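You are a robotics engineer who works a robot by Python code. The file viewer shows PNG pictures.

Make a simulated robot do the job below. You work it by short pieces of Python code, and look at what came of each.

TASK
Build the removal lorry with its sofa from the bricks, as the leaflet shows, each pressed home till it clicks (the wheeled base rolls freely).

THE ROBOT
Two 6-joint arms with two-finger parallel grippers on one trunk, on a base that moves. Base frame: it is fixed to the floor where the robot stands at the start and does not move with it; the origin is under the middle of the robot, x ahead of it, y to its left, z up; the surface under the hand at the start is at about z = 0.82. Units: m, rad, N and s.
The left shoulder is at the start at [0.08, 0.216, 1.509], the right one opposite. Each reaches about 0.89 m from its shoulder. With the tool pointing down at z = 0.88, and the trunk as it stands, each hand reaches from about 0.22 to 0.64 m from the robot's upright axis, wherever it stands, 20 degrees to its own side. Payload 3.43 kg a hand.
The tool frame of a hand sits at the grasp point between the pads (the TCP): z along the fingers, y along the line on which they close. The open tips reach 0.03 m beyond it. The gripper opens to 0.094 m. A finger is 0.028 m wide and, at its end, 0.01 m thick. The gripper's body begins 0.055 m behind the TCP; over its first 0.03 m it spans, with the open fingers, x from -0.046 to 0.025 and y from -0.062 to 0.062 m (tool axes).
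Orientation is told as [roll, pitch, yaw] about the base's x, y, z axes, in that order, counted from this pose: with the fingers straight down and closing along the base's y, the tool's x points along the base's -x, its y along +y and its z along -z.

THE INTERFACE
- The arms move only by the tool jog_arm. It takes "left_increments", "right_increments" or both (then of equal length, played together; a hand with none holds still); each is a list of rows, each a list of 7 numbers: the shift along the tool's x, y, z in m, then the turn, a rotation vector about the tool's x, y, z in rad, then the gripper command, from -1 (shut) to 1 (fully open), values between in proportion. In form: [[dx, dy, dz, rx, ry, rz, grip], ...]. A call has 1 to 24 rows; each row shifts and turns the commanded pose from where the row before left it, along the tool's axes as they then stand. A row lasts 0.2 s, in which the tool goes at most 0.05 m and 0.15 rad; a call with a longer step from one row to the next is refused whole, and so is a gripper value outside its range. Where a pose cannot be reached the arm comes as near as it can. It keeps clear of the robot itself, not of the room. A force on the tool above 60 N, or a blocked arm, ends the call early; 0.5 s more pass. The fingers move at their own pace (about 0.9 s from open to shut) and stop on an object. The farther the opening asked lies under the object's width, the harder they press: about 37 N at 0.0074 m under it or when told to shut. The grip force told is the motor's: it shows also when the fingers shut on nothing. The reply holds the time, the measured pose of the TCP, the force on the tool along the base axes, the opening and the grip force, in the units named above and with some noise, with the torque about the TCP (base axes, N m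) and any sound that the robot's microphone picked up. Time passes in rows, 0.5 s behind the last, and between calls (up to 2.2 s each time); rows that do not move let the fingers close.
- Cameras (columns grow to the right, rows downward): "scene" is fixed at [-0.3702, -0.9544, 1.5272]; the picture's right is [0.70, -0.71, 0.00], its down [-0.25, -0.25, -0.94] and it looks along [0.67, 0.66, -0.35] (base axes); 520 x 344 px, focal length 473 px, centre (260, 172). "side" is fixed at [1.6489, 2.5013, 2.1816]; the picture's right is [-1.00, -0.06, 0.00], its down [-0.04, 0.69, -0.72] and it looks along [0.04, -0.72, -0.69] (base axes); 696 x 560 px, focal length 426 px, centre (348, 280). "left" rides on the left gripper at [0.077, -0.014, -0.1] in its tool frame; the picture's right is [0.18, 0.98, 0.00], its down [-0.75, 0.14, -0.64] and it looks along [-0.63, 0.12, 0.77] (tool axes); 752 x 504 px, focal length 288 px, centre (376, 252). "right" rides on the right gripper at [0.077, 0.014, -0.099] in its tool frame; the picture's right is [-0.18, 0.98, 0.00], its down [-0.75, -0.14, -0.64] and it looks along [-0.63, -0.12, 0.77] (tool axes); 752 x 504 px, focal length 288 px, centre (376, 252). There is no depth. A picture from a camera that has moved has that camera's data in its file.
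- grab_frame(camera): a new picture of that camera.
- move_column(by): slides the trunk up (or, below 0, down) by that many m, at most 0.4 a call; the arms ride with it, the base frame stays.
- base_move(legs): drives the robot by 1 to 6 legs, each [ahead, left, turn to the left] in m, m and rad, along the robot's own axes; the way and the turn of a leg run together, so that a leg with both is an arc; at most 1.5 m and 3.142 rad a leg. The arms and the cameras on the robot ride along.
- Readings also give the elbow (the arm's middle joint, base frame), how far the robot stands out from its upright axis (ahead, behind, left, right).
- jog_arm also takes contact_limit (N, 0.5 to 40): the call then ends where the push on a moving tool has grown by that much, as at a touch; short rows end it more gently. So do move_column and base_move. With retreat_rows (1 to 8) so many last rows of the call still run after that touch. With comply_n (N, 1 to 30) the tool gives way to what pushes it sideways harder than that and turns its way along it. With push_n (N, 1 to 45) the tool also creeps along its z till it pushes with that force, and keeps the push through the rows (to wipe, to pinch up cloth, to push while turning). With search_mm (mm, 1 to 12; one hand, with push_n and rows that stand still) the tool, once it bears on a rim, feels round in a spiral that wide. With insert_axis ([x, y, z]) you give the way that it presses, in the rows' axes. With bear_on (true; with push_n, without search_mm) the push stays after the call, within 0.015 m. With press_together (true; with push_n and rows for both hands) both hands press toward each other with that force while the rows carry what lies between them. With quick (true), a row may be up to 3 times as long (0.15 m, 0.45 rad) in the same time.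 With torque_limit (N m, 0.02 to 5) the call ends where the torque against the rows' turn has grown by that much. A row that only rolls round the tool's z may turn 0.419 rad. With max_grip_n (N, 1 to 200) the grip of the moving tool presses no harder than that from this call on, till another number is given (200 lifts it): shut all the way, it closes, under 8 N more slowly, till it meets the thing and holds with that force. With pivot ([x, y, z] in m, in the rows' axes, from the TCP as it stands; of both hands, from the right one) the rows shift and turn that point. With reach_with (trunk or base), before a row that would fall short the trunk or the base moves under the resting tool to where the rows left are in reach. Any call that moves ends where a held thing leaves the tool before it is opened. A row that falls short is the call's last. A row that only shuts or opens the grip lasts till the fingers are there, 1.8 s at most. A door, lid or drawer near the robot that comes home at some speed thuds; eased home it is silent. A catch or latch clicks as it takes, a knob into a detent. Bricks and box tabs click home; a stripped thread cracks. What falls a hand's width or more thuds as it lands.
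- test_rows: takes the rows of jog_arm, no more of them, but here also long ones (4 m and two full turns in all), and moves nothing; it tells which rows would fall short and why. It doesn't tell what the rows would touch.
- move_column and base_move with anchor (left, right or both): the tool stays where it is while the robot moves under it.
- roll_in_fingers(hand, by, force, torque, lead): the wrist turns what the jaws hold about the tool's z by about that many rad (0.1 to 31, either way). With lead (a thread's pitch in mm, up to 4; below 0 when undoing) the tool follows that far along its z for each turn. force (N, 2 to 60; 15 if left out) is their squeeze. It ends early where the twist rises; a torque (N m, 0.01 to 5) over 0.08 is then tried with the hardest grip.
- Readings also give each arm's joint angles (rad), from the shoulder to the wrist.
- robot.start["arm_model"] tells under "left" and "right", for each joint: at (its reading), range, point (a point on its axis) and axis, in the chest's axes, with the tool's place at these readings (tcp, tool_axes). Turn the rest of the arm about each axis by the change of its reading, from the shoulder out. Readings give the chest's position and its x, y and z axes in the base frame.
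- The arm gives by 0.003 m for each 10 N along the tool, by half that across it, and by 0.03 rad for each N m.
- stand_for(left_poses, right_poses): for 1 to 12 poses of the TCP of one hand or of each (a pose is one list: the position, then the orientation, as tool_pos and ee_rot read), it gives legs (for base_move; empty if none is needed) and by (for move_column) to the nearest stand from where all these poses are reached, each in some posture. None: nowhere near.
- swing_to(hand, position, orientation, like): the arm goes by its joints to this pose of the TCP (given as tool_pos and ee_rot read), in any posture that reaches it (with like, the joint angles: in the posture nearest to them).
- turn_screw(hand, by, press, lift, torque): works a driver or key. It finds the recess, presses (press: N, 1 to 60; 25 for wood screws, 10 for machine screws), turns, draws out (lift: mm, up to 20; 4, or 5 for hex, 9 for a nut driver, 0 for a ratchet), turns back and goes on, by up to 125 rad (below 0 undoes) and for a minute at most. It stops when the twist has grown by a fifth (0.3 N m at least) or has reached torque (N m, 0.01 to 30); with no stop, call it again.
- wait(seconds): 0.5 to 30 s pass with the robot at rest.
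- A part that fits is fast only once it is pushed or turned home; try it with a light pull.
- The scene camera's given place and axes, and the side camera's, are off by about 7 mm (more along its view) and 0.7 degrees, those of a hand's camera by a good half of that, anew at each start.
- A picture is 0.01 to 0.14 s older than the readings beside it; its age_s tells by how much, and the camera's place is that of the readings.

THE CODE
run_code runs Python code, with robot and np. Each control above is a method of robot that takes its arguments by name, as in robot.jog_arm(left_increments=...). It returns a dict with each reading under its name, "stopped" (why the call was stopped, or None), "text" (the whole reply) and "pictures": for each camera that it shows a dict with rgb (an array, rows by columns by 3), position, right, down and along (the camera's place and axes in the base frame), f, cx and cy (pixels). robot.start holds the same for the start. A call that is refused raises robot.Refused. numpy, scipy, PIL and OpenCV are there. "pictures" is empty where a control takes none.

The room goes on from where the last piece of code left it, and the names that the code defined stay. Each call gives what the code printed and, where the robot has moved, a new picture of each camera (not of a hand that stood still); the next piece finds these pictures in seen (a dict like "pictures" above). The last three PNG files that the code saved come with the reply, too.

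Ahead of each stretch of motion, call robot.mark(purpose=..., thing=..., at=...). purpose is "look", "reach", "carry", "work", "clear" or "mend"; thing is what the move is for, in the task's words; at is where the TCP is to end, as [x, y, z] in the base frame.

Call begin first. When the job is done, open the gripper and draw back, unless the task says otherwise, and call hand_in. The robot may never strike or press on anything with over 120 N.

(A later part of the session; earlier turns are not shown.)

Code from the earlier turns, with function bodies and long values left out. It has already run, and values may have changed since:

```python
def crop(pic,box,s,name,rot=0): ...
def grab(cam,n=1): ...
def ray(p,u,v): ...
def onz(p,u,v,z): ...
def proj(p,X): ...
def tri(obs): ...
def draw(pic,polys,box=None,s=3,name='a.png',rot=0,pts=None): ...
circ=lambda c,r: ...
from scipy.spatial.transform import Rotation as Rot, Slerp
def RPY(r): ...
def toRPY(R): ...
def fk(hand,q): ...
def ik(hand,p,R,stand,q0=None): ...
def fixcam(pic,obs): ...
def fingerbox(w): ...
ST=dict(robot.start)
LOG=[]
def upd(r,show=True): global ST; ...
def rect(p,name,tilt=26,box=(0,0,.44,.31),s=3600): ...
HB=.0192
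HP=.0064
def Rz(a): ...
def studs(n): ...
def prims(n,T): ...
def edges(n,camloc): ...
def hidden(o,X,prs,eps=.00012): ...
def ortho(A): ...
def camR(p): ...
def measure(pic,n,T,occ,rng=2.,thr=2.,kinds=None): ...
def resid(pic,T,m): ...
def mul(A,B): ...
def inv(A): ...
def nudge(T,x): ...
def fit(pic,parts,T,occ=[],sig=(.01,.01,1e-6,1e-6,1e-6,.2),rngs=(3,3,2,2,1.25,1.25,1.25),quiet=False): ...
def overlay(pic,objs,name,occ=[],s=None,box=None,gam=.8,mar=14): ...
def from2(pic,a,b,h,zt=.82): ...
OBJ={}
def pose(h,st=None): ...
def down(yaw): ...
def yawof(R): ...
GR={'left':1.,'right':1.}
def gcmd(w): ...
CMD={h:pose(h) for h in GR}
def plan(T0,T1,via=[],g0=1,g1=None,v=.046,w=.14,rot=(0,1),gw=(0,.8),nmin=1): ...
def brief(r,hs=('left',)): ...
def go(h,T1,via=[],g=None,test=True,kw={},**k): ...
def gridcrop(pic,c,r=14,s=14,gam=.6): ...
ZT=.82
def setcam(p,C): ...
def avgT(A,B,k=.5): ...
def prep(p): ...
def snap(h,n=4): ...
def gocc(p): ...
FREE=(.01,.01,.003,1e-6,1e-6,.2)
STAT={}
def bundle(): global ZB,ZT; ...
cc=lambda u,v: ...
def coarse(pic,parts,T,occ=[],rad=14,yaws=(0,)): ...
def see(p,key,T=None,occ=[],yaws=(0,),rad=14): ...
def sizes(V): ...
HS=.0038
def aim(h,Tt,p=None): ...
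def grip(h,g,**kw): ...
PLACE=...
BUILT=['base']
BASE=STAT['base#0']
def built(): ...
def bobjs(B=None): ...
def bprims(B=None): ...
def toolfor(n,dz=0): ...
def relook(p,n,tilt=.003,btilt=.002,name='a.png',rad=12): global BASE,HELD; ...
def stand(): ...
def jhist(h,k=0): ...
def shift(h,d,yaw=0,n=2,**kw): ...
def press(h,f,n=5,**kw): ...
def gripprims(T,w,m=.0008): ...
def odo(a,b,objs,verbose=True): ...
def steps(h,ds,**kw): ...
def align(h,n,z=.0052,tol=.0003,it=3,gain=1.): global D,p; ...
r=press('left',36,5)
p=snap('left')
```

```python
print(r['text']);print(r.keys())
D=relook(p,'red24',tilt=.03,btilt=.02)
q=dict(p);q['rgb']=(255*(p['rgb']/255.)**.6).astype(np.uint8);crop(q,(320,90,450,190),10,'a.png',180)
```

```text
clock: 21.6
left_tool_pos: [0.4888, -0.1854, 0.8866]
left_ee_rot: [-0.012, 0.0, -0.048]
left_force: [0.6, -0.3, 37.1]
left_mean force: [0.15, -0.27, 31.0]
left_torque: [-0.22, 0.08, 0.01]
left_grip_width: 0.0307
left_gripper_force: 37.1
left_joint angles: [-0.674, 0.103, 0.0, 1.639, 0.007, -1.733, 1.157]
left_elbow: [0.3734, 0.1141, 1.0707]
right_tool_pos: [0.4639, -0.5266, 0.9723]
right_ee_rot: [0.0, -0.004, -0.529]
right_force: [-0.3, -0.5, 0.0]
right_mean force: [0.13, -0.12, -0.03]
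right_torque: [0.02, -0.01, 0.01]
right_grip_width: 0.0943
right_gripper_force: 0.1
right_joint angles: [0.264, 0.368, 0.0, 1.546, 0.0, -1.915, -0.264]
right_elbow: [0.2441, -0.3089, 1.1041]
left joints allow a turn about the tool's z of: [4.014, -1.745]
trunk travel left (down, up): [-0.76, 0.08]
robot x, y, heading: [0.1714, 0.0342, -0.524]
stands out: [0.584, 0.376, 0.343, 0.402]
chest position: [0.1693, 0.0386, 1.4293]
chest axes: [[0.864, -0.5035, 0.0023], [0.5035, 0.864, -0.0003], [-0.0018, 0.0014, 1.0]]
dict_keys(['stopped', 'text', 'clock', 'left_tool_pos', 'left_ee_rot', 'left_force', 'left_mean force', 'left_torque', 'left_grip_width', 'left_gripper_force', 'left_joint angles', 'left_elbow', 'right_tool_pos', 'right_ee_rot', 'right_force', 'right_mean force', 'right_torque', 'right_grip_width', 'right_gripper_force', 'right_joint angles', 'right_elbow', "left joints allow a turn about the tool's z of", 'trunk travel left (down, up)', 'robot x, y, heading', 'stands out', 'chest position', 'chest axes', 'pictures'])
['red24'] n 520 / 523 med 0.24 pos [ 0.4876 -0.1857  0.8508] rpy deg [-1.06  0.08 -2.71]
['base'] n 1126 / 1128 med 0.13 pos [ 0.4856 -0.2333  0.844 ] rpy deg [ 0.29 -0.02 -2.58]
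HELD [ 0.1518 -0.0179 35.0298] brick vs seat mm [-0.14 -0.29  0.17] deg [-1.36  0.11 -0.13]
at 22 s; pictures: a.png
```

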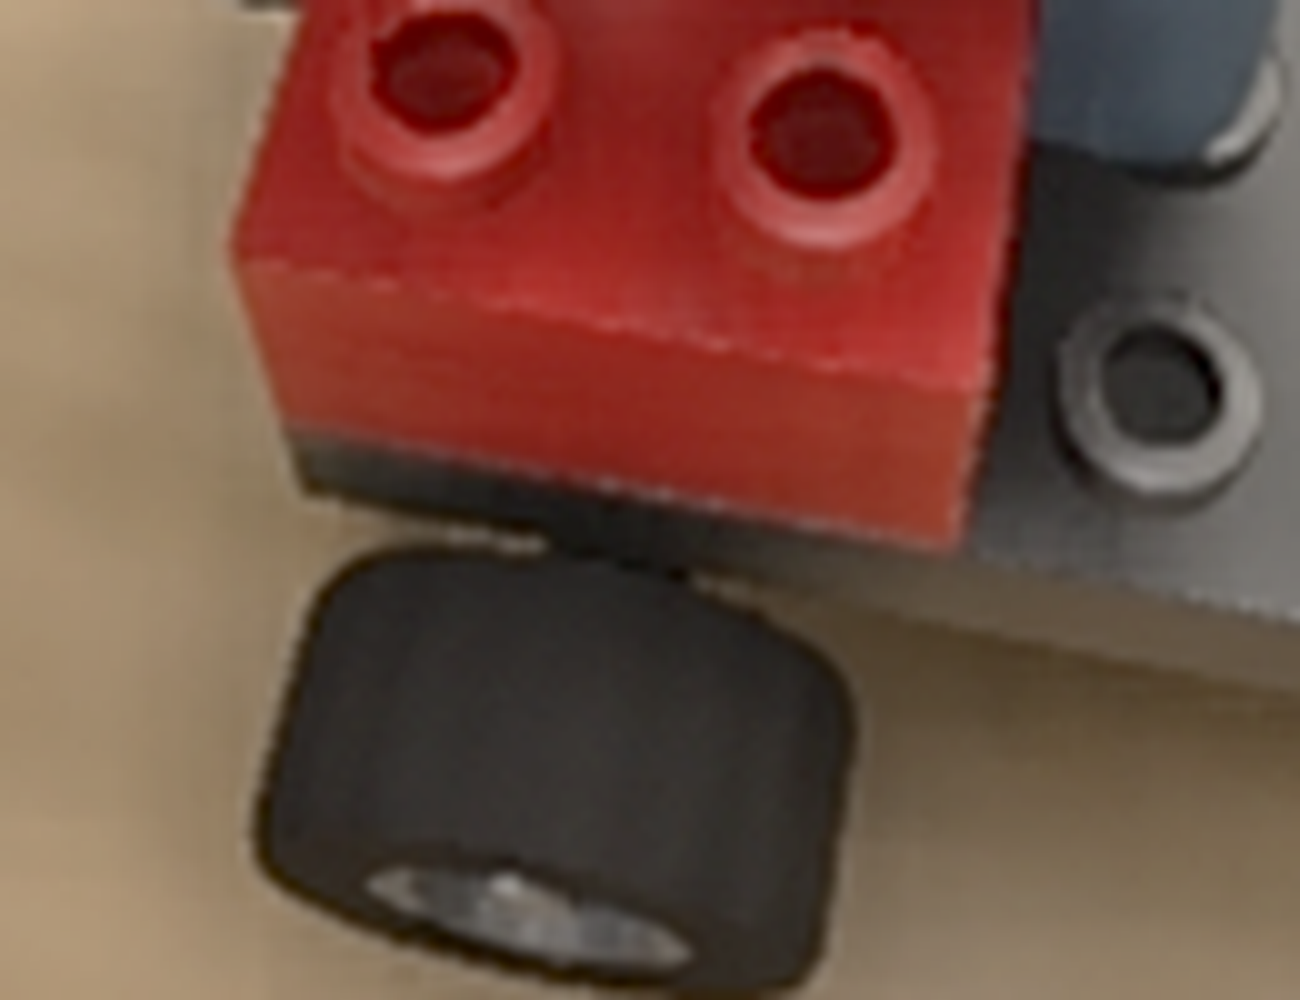

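```python
steps('left',[[0,0,.005],[0,0,.005]])
p=snap('left');D=relook(p,'red24',tilt=.02,btilt=.02)
```

```text
left t 22.4 pos [0.4879, -0.183, 0.8851] rot [-0.012, 0.001, -0.048] F [-0.2, -0.4, 11.0] M [-0.4, -0.21, -0.06] w 0.0307 37.3 | cmd [ 0.4902 -0.1835  0.8966] [ 0.0064  0.0051 -0.0456] chest z 1.4281
  stopped: None | ["left joints allow a turn about the tool's z of: [4.014, -1.745]"]
['red24'] n 486 / 492 med 0.25 pos [ 0.4883 -0.184   0.8499] rpy deg [-1.06 -0.09 -2.62]
['base'] n 1126 / 1128 med 0.13 pos [ 0.4859 -0.2316  0.8436] rpy deg [ 0.28  0.02 -2.56]
HELD [-0.2825  0.0353 35.5041] brick vs seat mm [ 0.28 -0.25 -0.28] deg [-1.34 -0.11 -0.07]
at 23 s; pictures: scene, side, a.png
```

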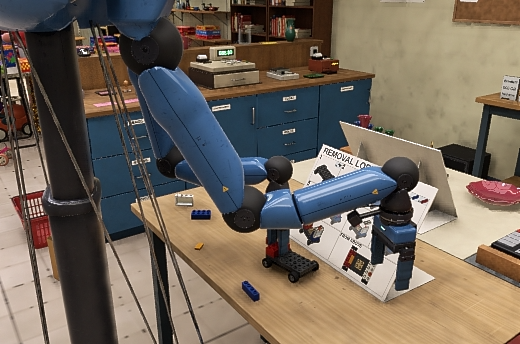

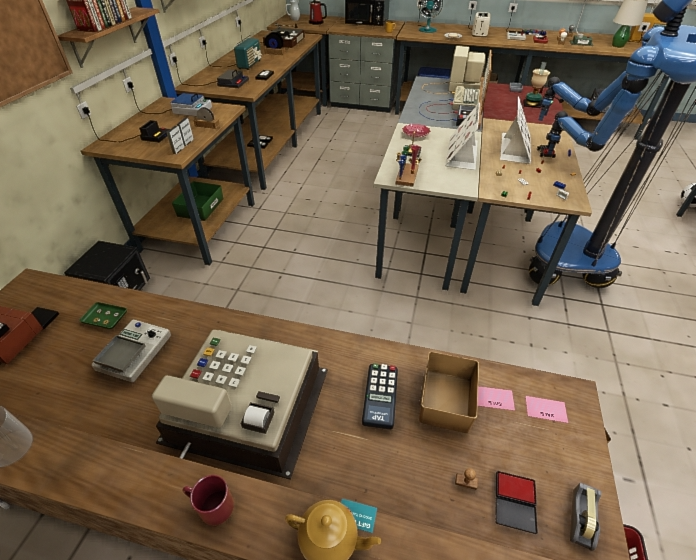

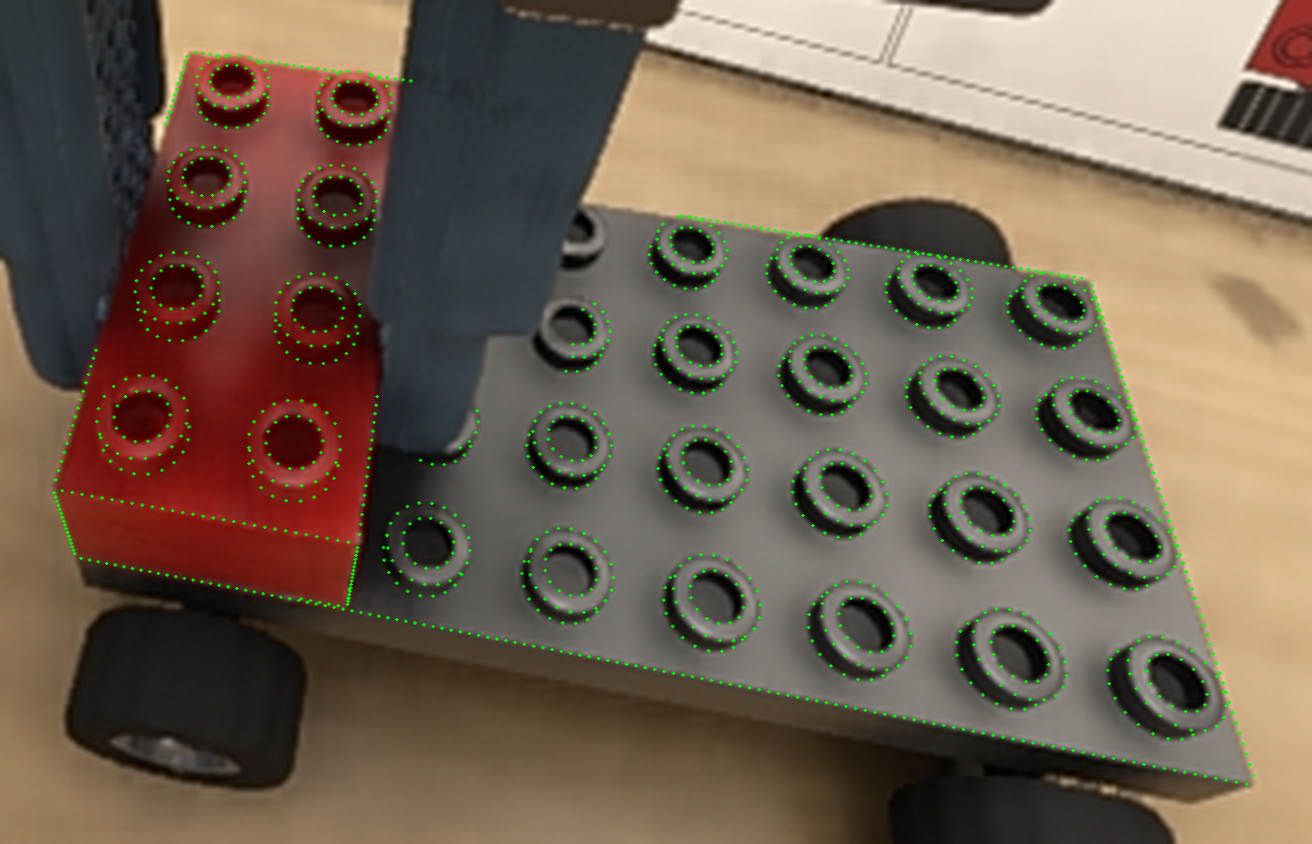

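```python
def steps(h,ds,gs=None,**kw):
    R,t=CMD[h];gs=gs or [GR[h]]*len(ds);rows=[[*map(float,R.T@np.array(d)),0,0,0,float(g)] for d,g in zip(ds,gs)]
    r=upd(robot.jog_arm(**{h+'_increments':rows},**kw),False);GR[h]=gs[-1];CMD[h]=(R,t+np.sum(ds,0)) if not r['stopped'] else (R,pose(h)[1]);brief(r,[h]);return r
def syncz(h,p): CMD[h]=(CMD[h][0],np.r_[CMD[h][1][:2],p['T'][1][2]+.0008]);p['cmd']=CMD[h]
robot.mark(purpose='mend',thing='red 2x4 brick',at=[0.488,-0.183,0.889])
g=gcmd(.037)
steps('left',[[0,0,.003],[0,0,0],[0,0,.0045]],[-1,g,g])
p=snap('left');syncz('left',p);HELD=mul(inv(p['T']),mul(BASE,PLACE['red24']));D=relook(p,'red24',tilt=.02,btilt=.02)
```

```text
left t 24.0 pos [0.488, -0.1819, 0.888] rot [0.004, 0.007, -0.045] F [0.3, -0.2, -0.2] M [0.01, 0.04, -0.02] w 0.0369 0.0 | cmd [ 0.4902 -0.1835  0.9041] [ 0.0064  0.0051 -0.0456] chest z 1.4281
  stopped: None | ["left joints allow a turn about the tool's z of: [4.014, -1.745]"]
['red24'] n 600 / 616 med 0.25 pos [ 0.4887 -0.1846  0.8514] rpy deg [-1.38 -0.06 -2.66]
['base'] n 1107 / 1111 med 0.13 pos [ 0.4865 -0.2323  0.8447] rpy deg [ 0.34  0.04 -2.58]
HELD [-0.7143 -2.434  36.5307] brick vs seat mm [ 0.1  -0.24 -0.04] deg [-1.72 -0.11 -0.08]
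at 24 s; pictures: scene, left, side, a.png
```

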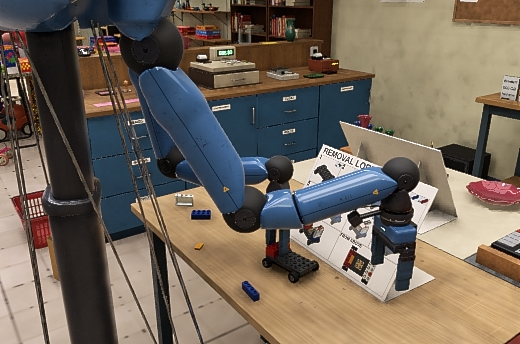

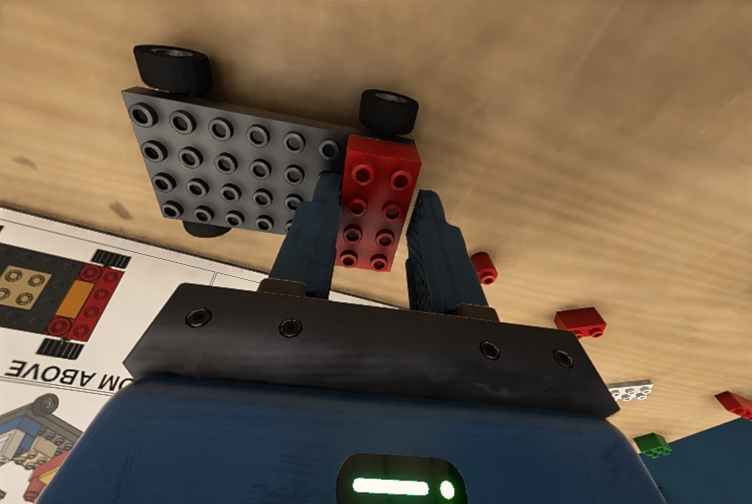

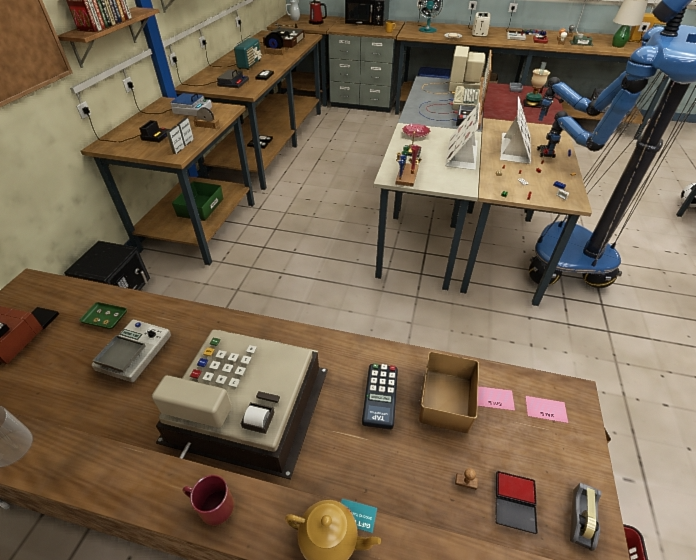

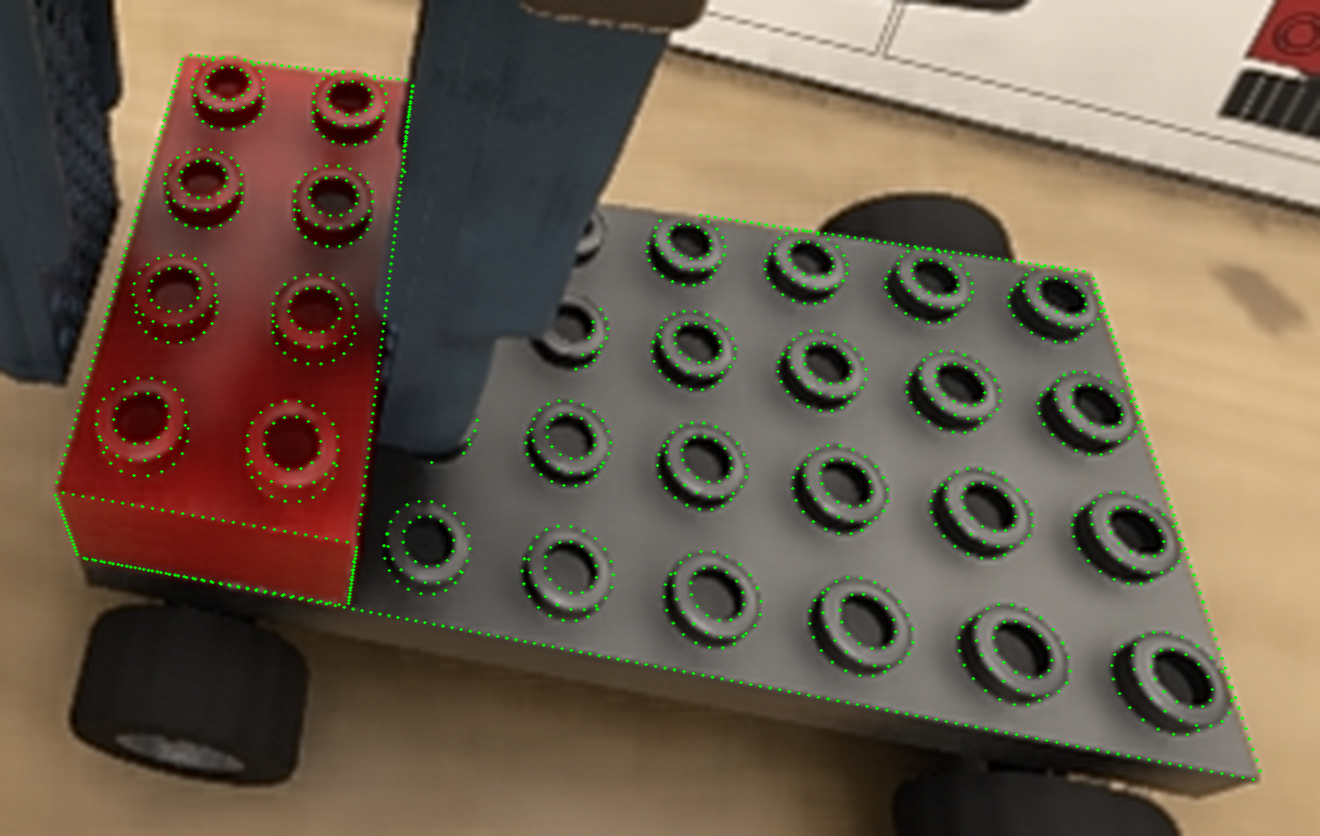

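```python
T=(Rot.from_rotvec([.008,0,0]).as_matrix()@CMD['left'][0],CMD['left'][1]+[0,-.002,.004])
go('left',T,test=False,nmin=2)
grip('left',-1)
robot.mark(purpose='work',thing='red 2x4 brick',at=[0.488,-0.184,0.891])
r=press('left',36,6)
p=snap('left');HELD=mul(inv(p['T']),coarse(p,'red24',mul(BASE,PLACE['red24']),gocc(p)));D=relook(p,'red24',tilt=.02,btilt=.02)
```

```text
left t 24.9 pos [0.4874, -0.1837, 0.8918] rot [0.014, 0.003, -0.047] F [0.9, -0.3, 1.0] M [-0.01, 0.01, -0.02] w 0.0369 0.0 | cmd [ 0.4902 -0.1855  0.8927] [ 0.0144  0.0054 -0.0455] chest z 1.4282
  stopped: None | ["left joints allow a turn about the tool's z of: [4.014, -1.745]"]
left t 25.6 pos [0.4873, -0.1835, 0.8921] rot [0.015, 0.004, -0.046] F [0.0, 0.7, -0.3] M [0.06, 0.03, 0.03] w 0.0301 36.7 | cmd [ 0.4902 -0.1855  0.8927] [ 0.0144  0.0054 -0.0455] chest z 1.4282
  stopped: None | ['left_mean force: [0.23, 0.18, 0.15]', 'right_mean force: [0.1, 0.15, -0.47]', "left joints allow a turn about the tool's z of: [4.014, -1.745]"]
left t 27.1 pos [0.4875, -0.1869, 0.8905] rot [0.002, -0.001, -0.047] F [1.0, 0.3, 36.9] M [0.1, 0.16, 0.0] w 0.0304 37.0 | cmd [ 0.4902 -0.1855  0.8905] [ 0.0144  0.0054 -0.0455] chest z 1.4285
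  stopped: None | ['left_mean force: [0.18, -0.19, 27.44]', 'right_mean force: [0.1, -0.05, 0.15]', "left joints allow a turn about the tool's z of: [4.014, -1.745]", 'heard: click']
['red24'] n 518 / 522 med 0.25 pos [ 0.4878 -0.187   0.8506] rpy deg [-0.33  0.14 -2.69]
['base'] n 1137 / 1141 med 0.13 pos [ 0.4857 -0.2346  0.8442] rpy deg [ 0.25  0.01 -2.64]
HELD [-0.4413 -0.035  40.0262] brick vs seat mm [-0.08 -0.24 -0.19] deg [-0.58  0.12 -0.05]
at 27 s; pictures: scene, left, side, a.png
```

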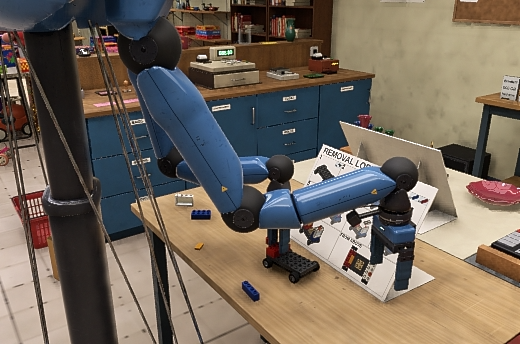

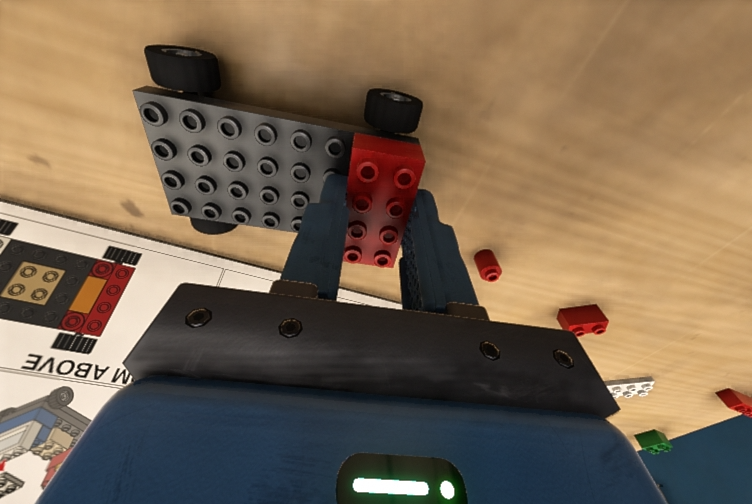

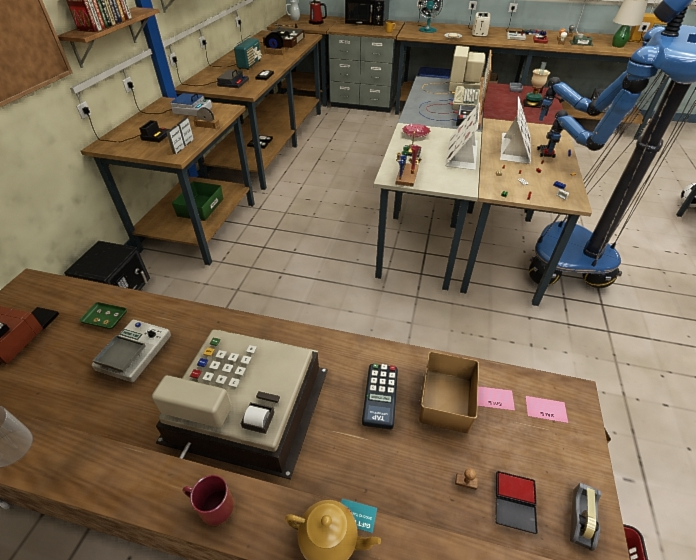

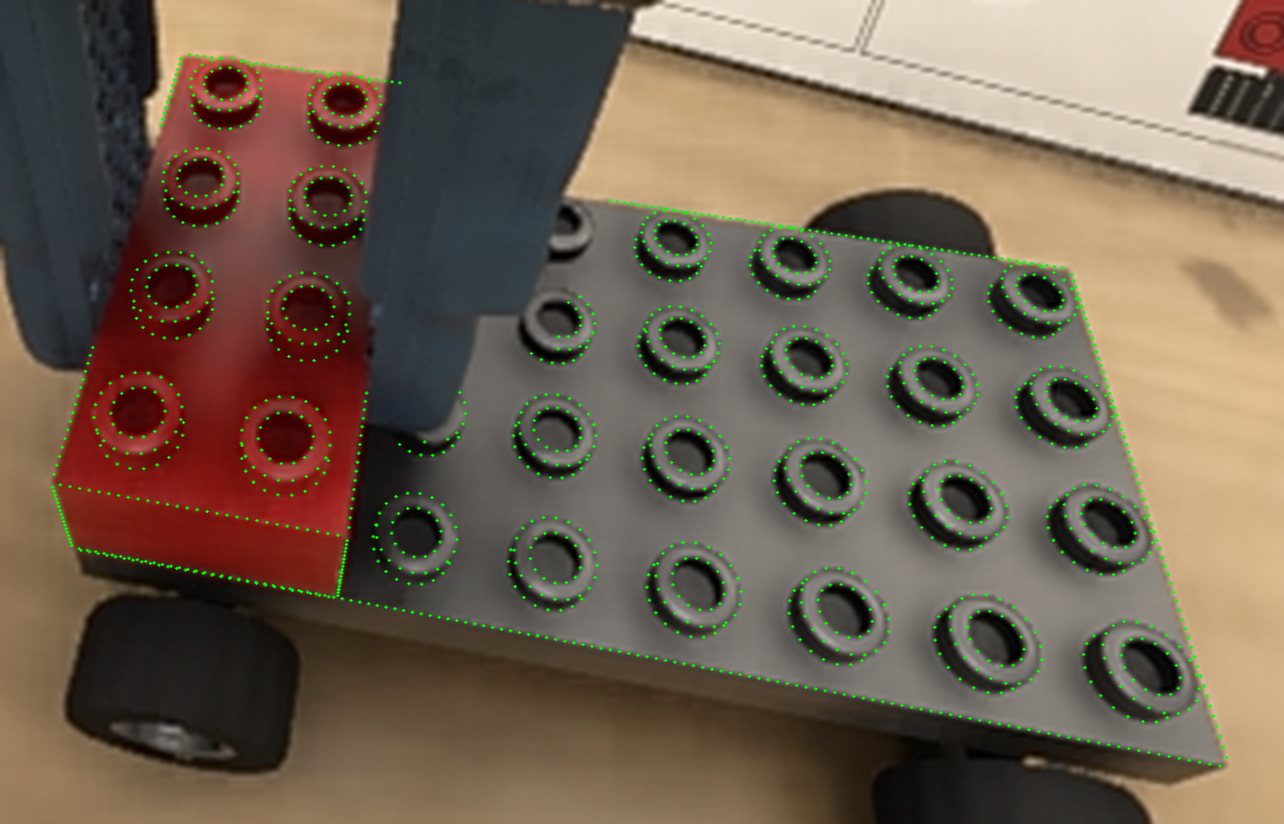

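```python
def run(h,rows,T1,test=True,**kw):
    assert len(rows)<=24,len(rows)
    if test:
        tx=robot.test_rows(**{h+'_increments':rows})['text']
        assert tx.startswith('every row'),tx
    r=upd(robot.jog_arm(**{h+'_increments':rows},**kw),False);GR[h]=rows[-1][6];CMD[h]=T1 if not r['stopped'] else pose(h);brief(r,[h]);return r
def level(R): return down(toRPY(R)[2])
def sync(h,p): CMD[h]=(CMD[h][0],p['T'][1].copy());p['cmd']=CMD[h]
def relrows(h,wopen,F=None,k=.00039):
    F=max(0,ST[h+'_force'][2]) if F is None else F;t=pose(h)[1];R=CMD[h][0]
    Tu=(level(R),t);rows,_=plan((R,t-[0,0,F*k]),Tu,[],GR[h],nmin=2)
    return rows+[[0,0,0,0,0,0,gcmd(wopen)]],Tu
def release(h,n,wopen,F=None):
    rows,Tu=relrows(h,wopen,F);robot.mark(purpose='clear',thing=NAME[n],at=(Tu[1]+[0,0,.03]).tolist())
    return run(h,rows,Tu,False)
NAME=dict(red24='red 2x4 brick',blue24='blue 2x4 brick',tan='tan 2x2 brick',tile='orange 1x2 tile (sofa cushion)',blue14='blue 1x4 brick',red14='red 1x4 brick (sofa back)',r1a='red round brick (sofa arm)',r1b='red round brick (sofa arm)',win='window brick',white='white 2x4 plate (roof)',lamp='orange round brick (lamp)',base='wheeled base')
def grasp_pose(T,dyaw=0,tip=.0095,off=0.,yaw=None):
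    R=down(yawof(T[0])+dyaw if yaw is None else yaw);return (R,np.r_[T[1][:2],ZT+.03+tip]-off*R[:,0])
BUILT.append('red24')
release('left','red24',.05)
Tg=grasp_pose(STAT['blue24']);Th=(Tg[0],Tg[1]+[0,0,.028])
robot.mark(purpose='reach',thing=NAME['blue24'],at=Tg[1].tolist())
c=CMD['left'][1];rows,_=plan(CMD['left'],Th,[c+[0,0,.04],c+[0,.05,.045],Th[1]+[0,0,.035]],GR['left'],rot=(.12,.95))
run('left',rows,Th)
p=snap('left');sync('left',p);Tn=see(p,'blue24');print(STAT['blue24'][1])
```

```text
left t 28.2 pos [0.4872, -0.1845, 0.8888] rot [0.0, 0.0, -0.048] F [0.1, -0.5, 0.0] M [-0.03, -0.03, 0.03] w 0.0505 0.1 | cmd [ 0.4875 -0.1869  0.8905] [ 0.      0.     -0.0455] chest z 1.4301
  stopped: None | ["left joints allow a turn about the tool's z of: [4.014, -1.745]"]
Traceback (most recent call last):
  File "code35", line 25, in <module>
    run('left',rows,Th)
    ~~~^^^^^^^^^^^^^^^^
  File "code35", line 6, in run
    assert tx.startswith('every row'),tx
           ~~~~~~~~~~~~~^^^^^^^^^^^^^
AssertionError: left hand would fall short: row 9, 10, 11 (row 9: the arm would meet the robot's body; short by 0.013 m and 0.035 rad; no clear posture reaches the last pose from here; it does with the base 0.0 m ahead and 0.1 to the left; it does with the tool turned by [0.192, 0.192, 0.0] rad about the base axes; with reach_with the robot looks for a place from which the rows are in reach)
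at 28 s; pictures: scene, left, side
```

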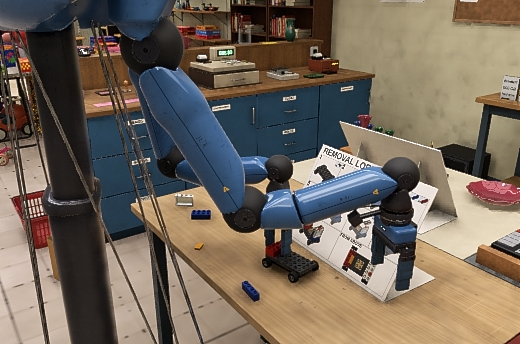

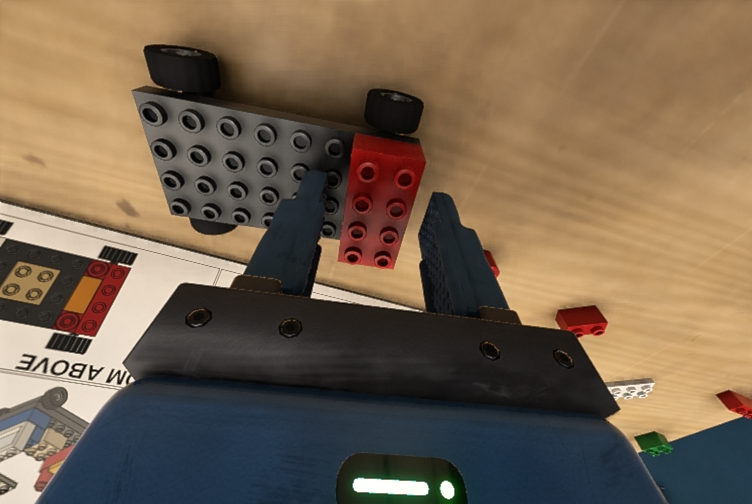

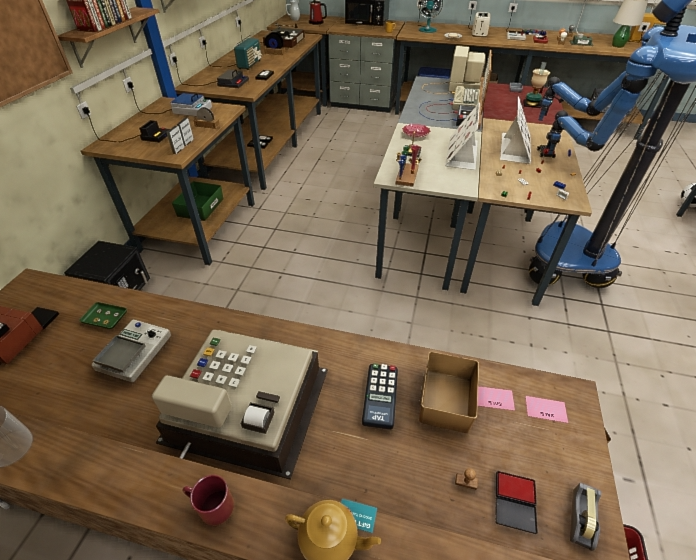

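```python
p=snap('left');sync('left',p)
def longrow(h,Ts):
    R,t=CMD[h];rows=[]
    for Rn,q in Ts: rows.append([*map(float,R.T@(q-t)),*map(float,Rot.from_matrix(R.T@Rn).as_rotvec()),float(GR[h])]);R,t=Rn,q
    return robot.test_rows(**{h+'_increments':rows})['text']
def P6(T): return [*map(float,T[1]),*map(float,toRPY(T[0]))]
cand={'blue24':Tg,'blue24h':Th,'win':grasp_pose(STAT['win'],0,.027),'win90':grasp_pose(STAT['win'],np.pi/2,.015),'win-90':grasp_pose(STAT['win'],-np.pi/2,.015),'tile':(down(.4),np.array([.385,.037,.851])),'tile-':(down(-1.2),np.array([.385,.037,.851]))}
for k,T in cand.items():
    q,e,pts=ik('left',T[1],T[0],stand())
    print(k,q,pts[3],'\n  ',longrow('left',[T]),'\n  ',robot.stand_for(left_poses=[P6(T)])['text'].replace('\n',' '))
rest=[cand['blue24'],cand['blue24h'],cand['win'],cand['tile'],grasp_pose(STAT['tan']),(down(0),np.array([.806,-.015,.857])),(down(0),np.array([.483,-.29,.89]))]
print(robot.stand_for(left_poses=[P6(T) for T in rest])['text'])
```

```text
blue24 [ 0.5361 -0.5243  0.      2.1033 -0.0001 -1.5792 -0.7912] [0.1991 0.1816 1.0962] 
   left hand would fall short: row 1 (row 1: the arm would meet the robot's body; short by 0.04 m and 0.087 rad; no clear posture reaches the last pose from here; it does with the base 0.0 m ahead and 0.1 to the left; it does with the tool turned by [0.192, 0.192, 0.0] rad about the base axes; with reach_with the robot looks for a place from which the rows are in reach) 
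   legs: [[-0.075, 0.0, 0.0]] by: 0.0
blue24h [ 0.5361 -0.5296  0.      2.194  -0.0001 -1.6644 -0.7912] [0.1974 0.1816 1.097 ] 
   left hand would fall short: row 1 (row 1: the arm would meet the robot's body; short by 0.041 m and 0.087 rad; no clear posture reaches the last pose from here; it does with the base 0.0 m ahead and 0.1 to the left; it does with the tool turned by [0.192, 0.192, 0.0] rad about the base axes; with reach_with the robot looks for a place from which the rows are in reach) 
   legs: [[-0.075, 0.0, 0.0]] by: 0.0
win [ 1.0875 -0.3685  0.      2.0625 -0.0001 -1.6939 -1.4639] [0.2671 0.1319 1.0771] 
   left hand would fall short: row 1 (row 1: the arm would meet the robot's body; short by 0.159 m and 0.279 rad; no clear posture reaches the last pose from here; it does with the base -0.1 m ahead and 0.0 to the left; it does with the tool turned by [-0.157, 0.209, 0.0] rad about the base axes; with reach_with the robot looks for a place from which the rows are in reach) 
   legs: [[0.0, -0.075, 0.0]] by: 0.0
win90 [ 1.0872 -0.3683  0.      2.0248 -0.0001 -1.6565  0.1073] [0.2671 0.132  1.0771] 
   left hand would fall short: row 1 (row 1: the arm would meet the robot's body; short by 0.159 m and 0.227 rad; no clear posture reaches the last pose from here; it does with the base -0.1 m ahead and 0.0 to the left; it does with the tool turned by [-0.157, 0.209, 0.0] rad about the base axes; with reach_with the robot looks for a place from which the rows are in reach) 
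   legs: [[0.0, -0.075, 0.0]] by: 0.0
win-90 [ 1.0669 -0.3681  0.      2.0245 -0.011  -1.6563 -3.002 ] [0.2662 0.1337 1.0771] 
   left hand would fall short: row 1 (row 1: the arm would meet the robot's body; short by 0.158 m and 0.785 rad; no clear posture reaches the last pose from here; it does with the base -0.1 m ahead and 0.0 to the left; with reach_with the robot looks for a place from which the rows are in reach) 
   legs: [[-0.075, -0.075, 0.0]] by: 0.0
tile [-0.7983 -0.574   0.      2.1099  0.0002 -1.5361  1.726 ] [0.3084 0.3435 1.104 ] 
   every row is in reach 
   legs: [] by: 0.0
tile- [-0.7979 -0.5742  0.      2.11    0.0002 -1.536   0.1256] [0.3083 0.3436 1.1041] 
   every row is in reach 
   legs: [] by: 0.0
legs: None
by: None
at 28 s; pictures: scene, side
```

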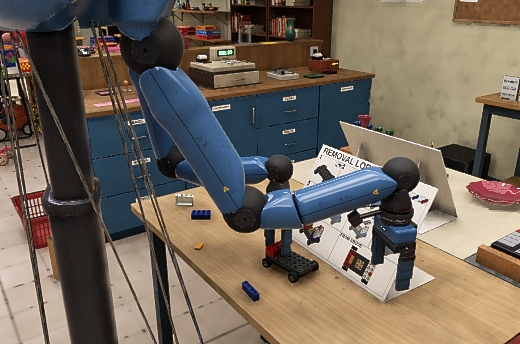

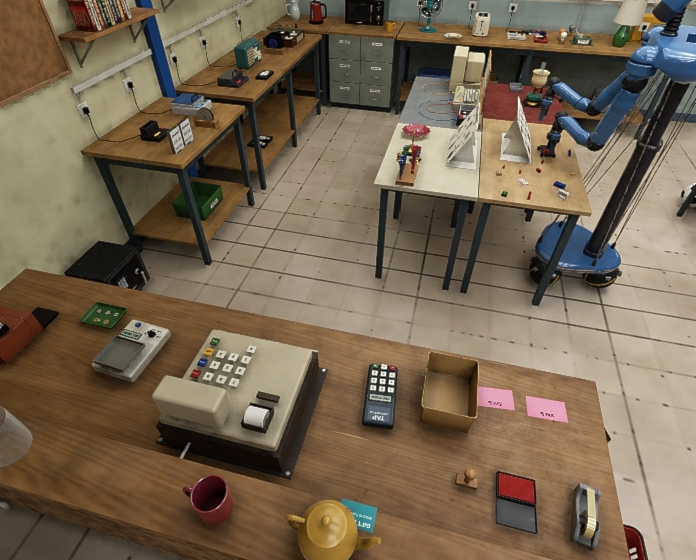

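```python
S=stand();sh=np.array(S[:2])+Rz(S[2])[:2,:2]@[.0796,.2157];print(sh)
def feas(q1,h,z=.86):
    a=S[2]+q1;d=np.array([np.cos(a),np.sin(a)])
    return longrow('left',[(down(a),np.r_[sh+.5*d,.9]),(down(a),np.r_[sh+h*d,z])]).startswith('every')
HMIN={}
for q1 in [-.8,-.4,-.2,0,.1,.2,.3,.4,.5,.6,.7,.85,1.0,1.2]:
    lo,hi=.08,.48
    if feas(q1,lo): HMIN[q1]=lo;continue
    for i in range(6):
        m=(lo+hi)/2
        if feas(q1,m): hi=m
        else: lo=m
    HMIN[q1]=round(hi,3)
print(HMIN)
```

```text
[0.3484 0.1829]
{-0.8: 0.08, -0.4: 0.08, -0.2: 0.08, 0: 0.08, 0.1: 0.08, 0.2: 0.105, 0.3: 0.174, 0.4: 0.211, 0.5: 0.236, 0.6: 0.249, 0.7: 0.261, 0.85: 0.267, 1.0: 0.274, 1.2: 0.274}
at 28 s; pictures: scene, side
```

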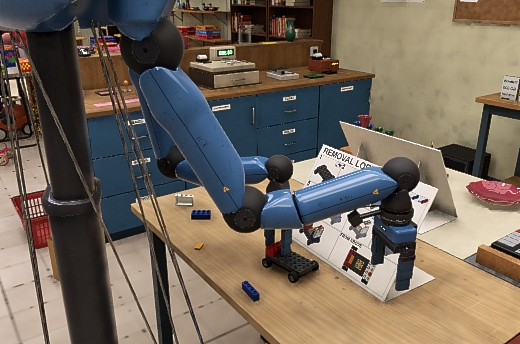

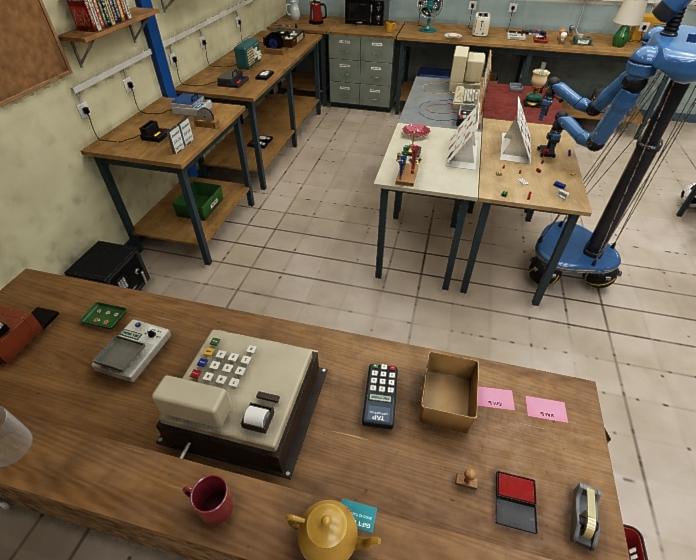

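```python
Told=(Rz(S[2]),np.array([S[0],S[1],0]));Tnew=(Rz(np.radians(-16)),np.array([.159,-.023,0]))
back_=mul(Told,inv(Tnew))
TL=mul(back_,(Tg[0],Tg[1]+[0,0,.036]));TR=mul(back_,(down(-.3),np.array([.34,-.50,.945])))
c=CMD['left'][1];rl,_=plan(CMD['left'],TL,[c+[0,0,.04],c+[0,.05,.045],TL[1]+[0,-.03,.03]],GR['left'],rot=(.12,.95))
rr,_=plan(CMD['right'],TR,[],GR['right'],nmin=len(rl));print(len(rl),len(rr),TL[1],TR[1])
tx=robot.test_rows(left_increments=rl,right_increments=rr)['text'];print(tx)
dT=mul(inv(Told),Tnew);a=yawof(dT[0]);M=np.array([[np.sin(a)/a,-(1-np.cos(a))/a],[(1-np.cos(a))/a,np.sin(a)/a]]);leg=[*map(float,np.linalg.solve(M,dT[1][:2])),float(a)];print(leg)
if tx.startswith('every'):
    robot.mark(purpose='reach',thing=NAME['blue24'],at=Tg[1].tolist())
    r=upd(robot.jog_arm(left_increments=rl,right_increments=rr),False);CMD['left']=TL;CMD['right']=TR;brief(r,['left','right'])
    y0=np.mean([r['robot x, y, heading'][2],np.arctan2(r['chest axes'][0][1],r['chest axes'][0][0])])
    assert not r['stopped']
    r=upd(robot.base_move(legs=[leg]),False);T_STAND=r['clock']
    y1=np.mean([r['robot x, y, heading'][2],np.arctan2(r['chest axes'][0][1],r['chest axes'][0][0])])
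    for h in CMD: CMD[h]=(Rz(y1-y0)@CMD[h][0],pose(h)[1])
    brief(r,['left','right']);print(r['robot x, y, heading'])
    p=snap('left');sync('left',p);Tn=see(p,'blue24');print(STAT['blue24'][1])
```

```text
11 11 [0.5689 0.1495 0.8928] [ 0.2292 -0.4702  0.945 ]
every row is in reach
[0.01238053813641395, -0.05969546820135605, 0.24841045064802944]
left t 31.0 pos [0.5713, 0.149, 0.8917] rot [0.003, -0.002, -1.033] F [-1.1, 0.8, 0.1] M [0.02, -0.03, -0.02] w 0.0505 0.2 | cmd [0.5689 0.1495 0.8928] [ 0.      0.     -1.0312] chest z 1.4302
right t 31.0 pos [0.2287, -0.4698, 0.9442] rot [-0.001, -0.002, -0.553] F [0.5, 0.4, 0.8] M [-0.03, 0.04, 0.01] w 0.0943 0.1 | cmd [ 0.2292 -0.4702  0.945 ] [ 0.      0.     -0.5484] chest z 1.4302
  stopped: None | ["left joints allow a turn about the tool's z of: [2.094, -3.84]", "right joints allow a turn about the tool's z of: [3.665, -2.269]"]
left t 32.7 pos [0.5182, 0.1827, 0.8933] rot [0.005, -0.003, -0.785] F [0.2, 0.2, -0.2] M [-0.01, -0.01, 0.01] w 0.0505 0.1 | cmd [0.5182 0.1827 0.8933] [ 0.     0.    -0.785] chest z 1.4282
right t 32.7 pos [0.3384, -0.5005, 0.9435] rot [0.003, 0.0, -0.306] F [0.1, 0.1, 0.2] M [0.02, 0.01, 0.03] w 0.0943 0.0 | cmd [ 0.3384 -0.5005  0.9435] [ 0.      0.     -0.3022] chest z 1.4282
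  stopped: None | []
[0.1594, -0.0241, -0.279]
['blue24'] n 611 / 612 med 0.13 pos [0.5165 0.183  0.8179] rpy deg [  0.  -0. -45.]
[0.5169 0.1842 0.8173]
at 33 s; pictures: scene, right, left, side
```

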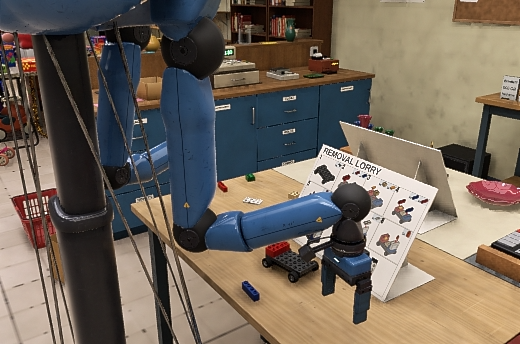

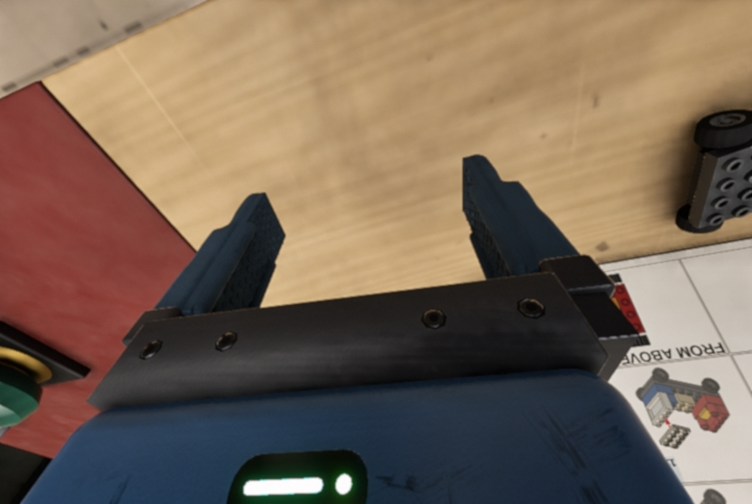

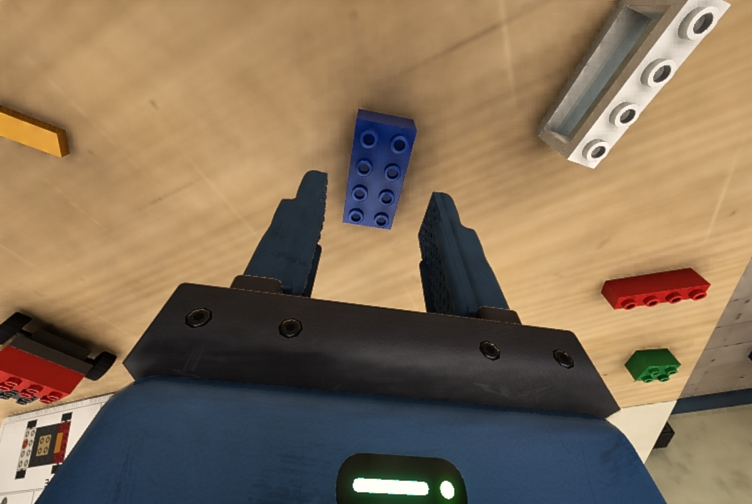

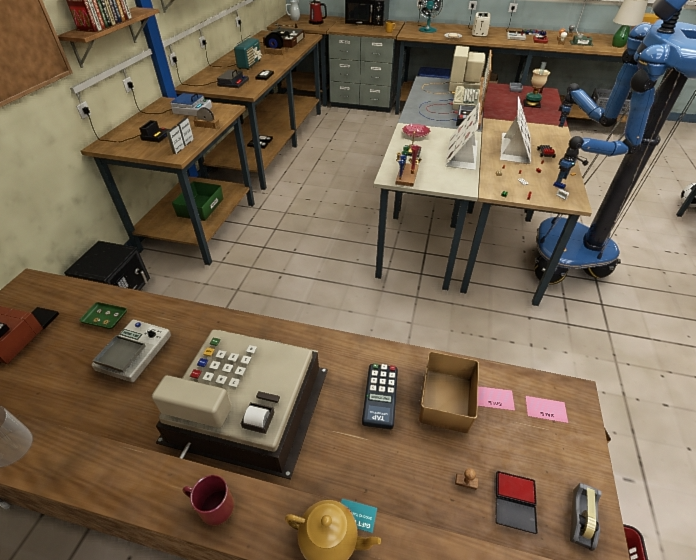

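```python
def stand():
    L=[s for s in LOG if s['clock']>=T_STAND];c=np.mean([s['chest position'] for s in L],0);a=np.mean([np.arctan2(s['chest axes'][0][1],s['chest axes'][0][0]) for s in L])
    return [c[0],c[1],a,1.509-ST['chest position'][2]]
VB=p
c,a=from2(p,(622,302),(697,294),HB+HS,ZT);OBJ['red14']=(Rz(a),c)
o=[('red14',see(p,'red14',yaws=np.radians([-6,-3,0,3,6]),rad=5)),('win',see(p,'win',rad=8))]
A=onz(p,61,157,ZT+HP);B=onz(p,0,137,ZT+HP);C=onz(p,54,129,ZT+HP);d=(B-A)/np.linalg.norm(B-A);c=(A+C)/2+d*.016;c[2]=ZT;OBJ['tile']=(Rz(np.arctan2(d[1],d[0])),c)
o.append(('tile',see(p,'tile',yaws=np.radians([-6,-3,0,3,6]),rad=5)));overlay(p,o,'b.png',s=2)
crop(grab('scene',3),(305,135,445,235),8,'c.png')
def pick(h,n,Tn,Tg,g=-1,kw={}):
    global p,HELD
    robot.mark(purpose='reach',thing=NAME[n],at=Tg[1].tolist())
    T=aim(h,Tg);T=(level(T[0]),T[1]);rows,_=plan(CMD[h],T,[np.r_[T[1][:2],CMD[h][1][2]-.004]],GR[h],v=.025);run(h,rows,T)
    p=snap(h);T2=see(p,n,Tn);L=mul(inv(p['T']),T2);print('in tool',L[1]*1000)
    assert np.linalg.norm(T2[1]-Tn[1])<.004
    grip(h,g,**kw);p=snap(h);sync(h,p);T2=(T2[0],T2[1]-p['T'][0][:,1]*L[1][1])
    T2,M=fit(p,n,coarse(p,n,T2,gocc(p),4),gocc(p),FREE);HELD=mul(inv(p['T']),T2);print('in tool',HELD[1]*1000)
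pick('left','blue24',Tn,grasp_pose(Tn))
Th=toolfor('blue24',.014);Th=(Rot.from_rotvec([.005,0,0]).as_matrix()@Th[0],Th[1])
robot.mark(purpose='carry',thing=NAME['blue24'],at=toolfor('blue24')[1].tolist())
c=CMD['left'][1];rows,path=plan(CMD['left'],Th,[c+[0,0,.06],[.51,-.03,.94],Th[1]+[0,.03,.038],Th[1]+[0,0,.03]],-1,rot=(.08,.85));print(np.array([q[1] for q in path]))
run('left',rows,Th)
p=snap('left');sync('left',p);D=relook(p,'blue24')
```

```text
['red14'] n 409 / 418 med 0.25 pos [0.7295 0.3141 0.8171] rpy deg [-0.  -0.  69.7]
['win'] n 398 / 401 med 0.25 pos [0.5373 0.3001 0.8182] rpy deg [  0.   -0.  -51.7]
['tile'] n 108 / 108 med 0.14 pos [0.3857 0.0316 0.8157] rpy deg [   0.     -0.   -150.95]
left t 33.7 pos [0.5174, 0.1852, 0.8564] rot [0.003, -0.003, -0.785] F [-0.1, 0.0, 0.3] M [-0.02, 0.0, 0.0] w 0.0505 0.1 | cmd [0.5165 0.183  0.8568] [ 0.      0.     -0.7859] chest z 1.4282
  stopped: None | ["left joints allow a turn about the tool's z of: [2.094, -3.84]"]
['blue24'] n 599 / 603 med 0.24 pos [0.5168 0.1835 0.818 ] rpy deg [  0.    -0.   -44.95]
in tool [-0.8123 -1.1668 38.3756]
left t 34.9 pos [0.5174, 0.1849, 0.8562] rot [0.003, -0.003, -0.785] F [-0.5, 0.2, -0.4] M [-0.02, 0.01, 0.0] w 0.0304 37.3 | cmd [0.5165 0.183  0.8568] [ 0.      0.     -0.7859] chest z 1.4282
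  stopped: None | ['left_mean force: [-0.1, 0.15, 0.25]', 'right_mean force: [0.12, 0.05, -0.01]', "left joints allow a turn about the tool's z of: [2.094, -3.84]"]
['blue24'] n 521 / 523 med 0.24 pos [0.5177 0.1843 0.8179] rpy deg [ -0.    -0.   -44.99]
in tool [-0.6469  0.1664 38.2768]
[[ 0.5168  0.1815  0.8753]
 [ 0.5161  0.1589  0.9035]
 [ 0.5148  0.1194  0.9205]
 [ 0.5135  0.0769  0.9282]
 [ 0.5117  0.0339  0.9324]
 [ 0.5091 -0.0091  0.9358]
 [ 0.5057 -0.0521  0.9382]
 [ 0.5016 -0.0951  0.9397]
 [ 0.4968 -0.1381  0.9403]
 [ 0.4916 -0.181   0.9403]
 [ 0.4867 -0.224   0.9397]
 [ 0.4827 -0.2669  0.9369]
 [ 0.4827 -0.2822  0.9156]
 [ 0.4827 -0.283   0.9027]]
left t 38.1 pos [0.4821, -0.2826, 0.9003] rot [0.012, -0.005, -0.049] F [-0.5, -0.9, -0.8] M [-0.04, 0.0, 0.03] w 0.0304 37.4 | cmd [ 0.4827 -0.283   0.9027] [ 0.012  -0.0018 -0.0456] chest z 1.4282
  stopped: None | ["left joints allow a turn about the tool's z of: [4.014, -1.745]"]
['blue24'] n 520 / 523 med 0.25 pos [ 0.4827 -0.2824  0.863 ] rpy deg [ 0.57 -0.24 -3.  ]
['base', 'red24'] n 1300 / 1311 med 0.25 pos [ 0.4859 -0.2319  0.8435] rpy deg [-0.03 -0.02 -2.74]
HELD [-0.5993  0.1655 37.9792] brick vs seat mm [-0.7  -2.63 13.08] deg [ 0.6  -0.23 -0.25]
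at 38 s; pictures: scene, left, side, b.png, c.png, a.png
```

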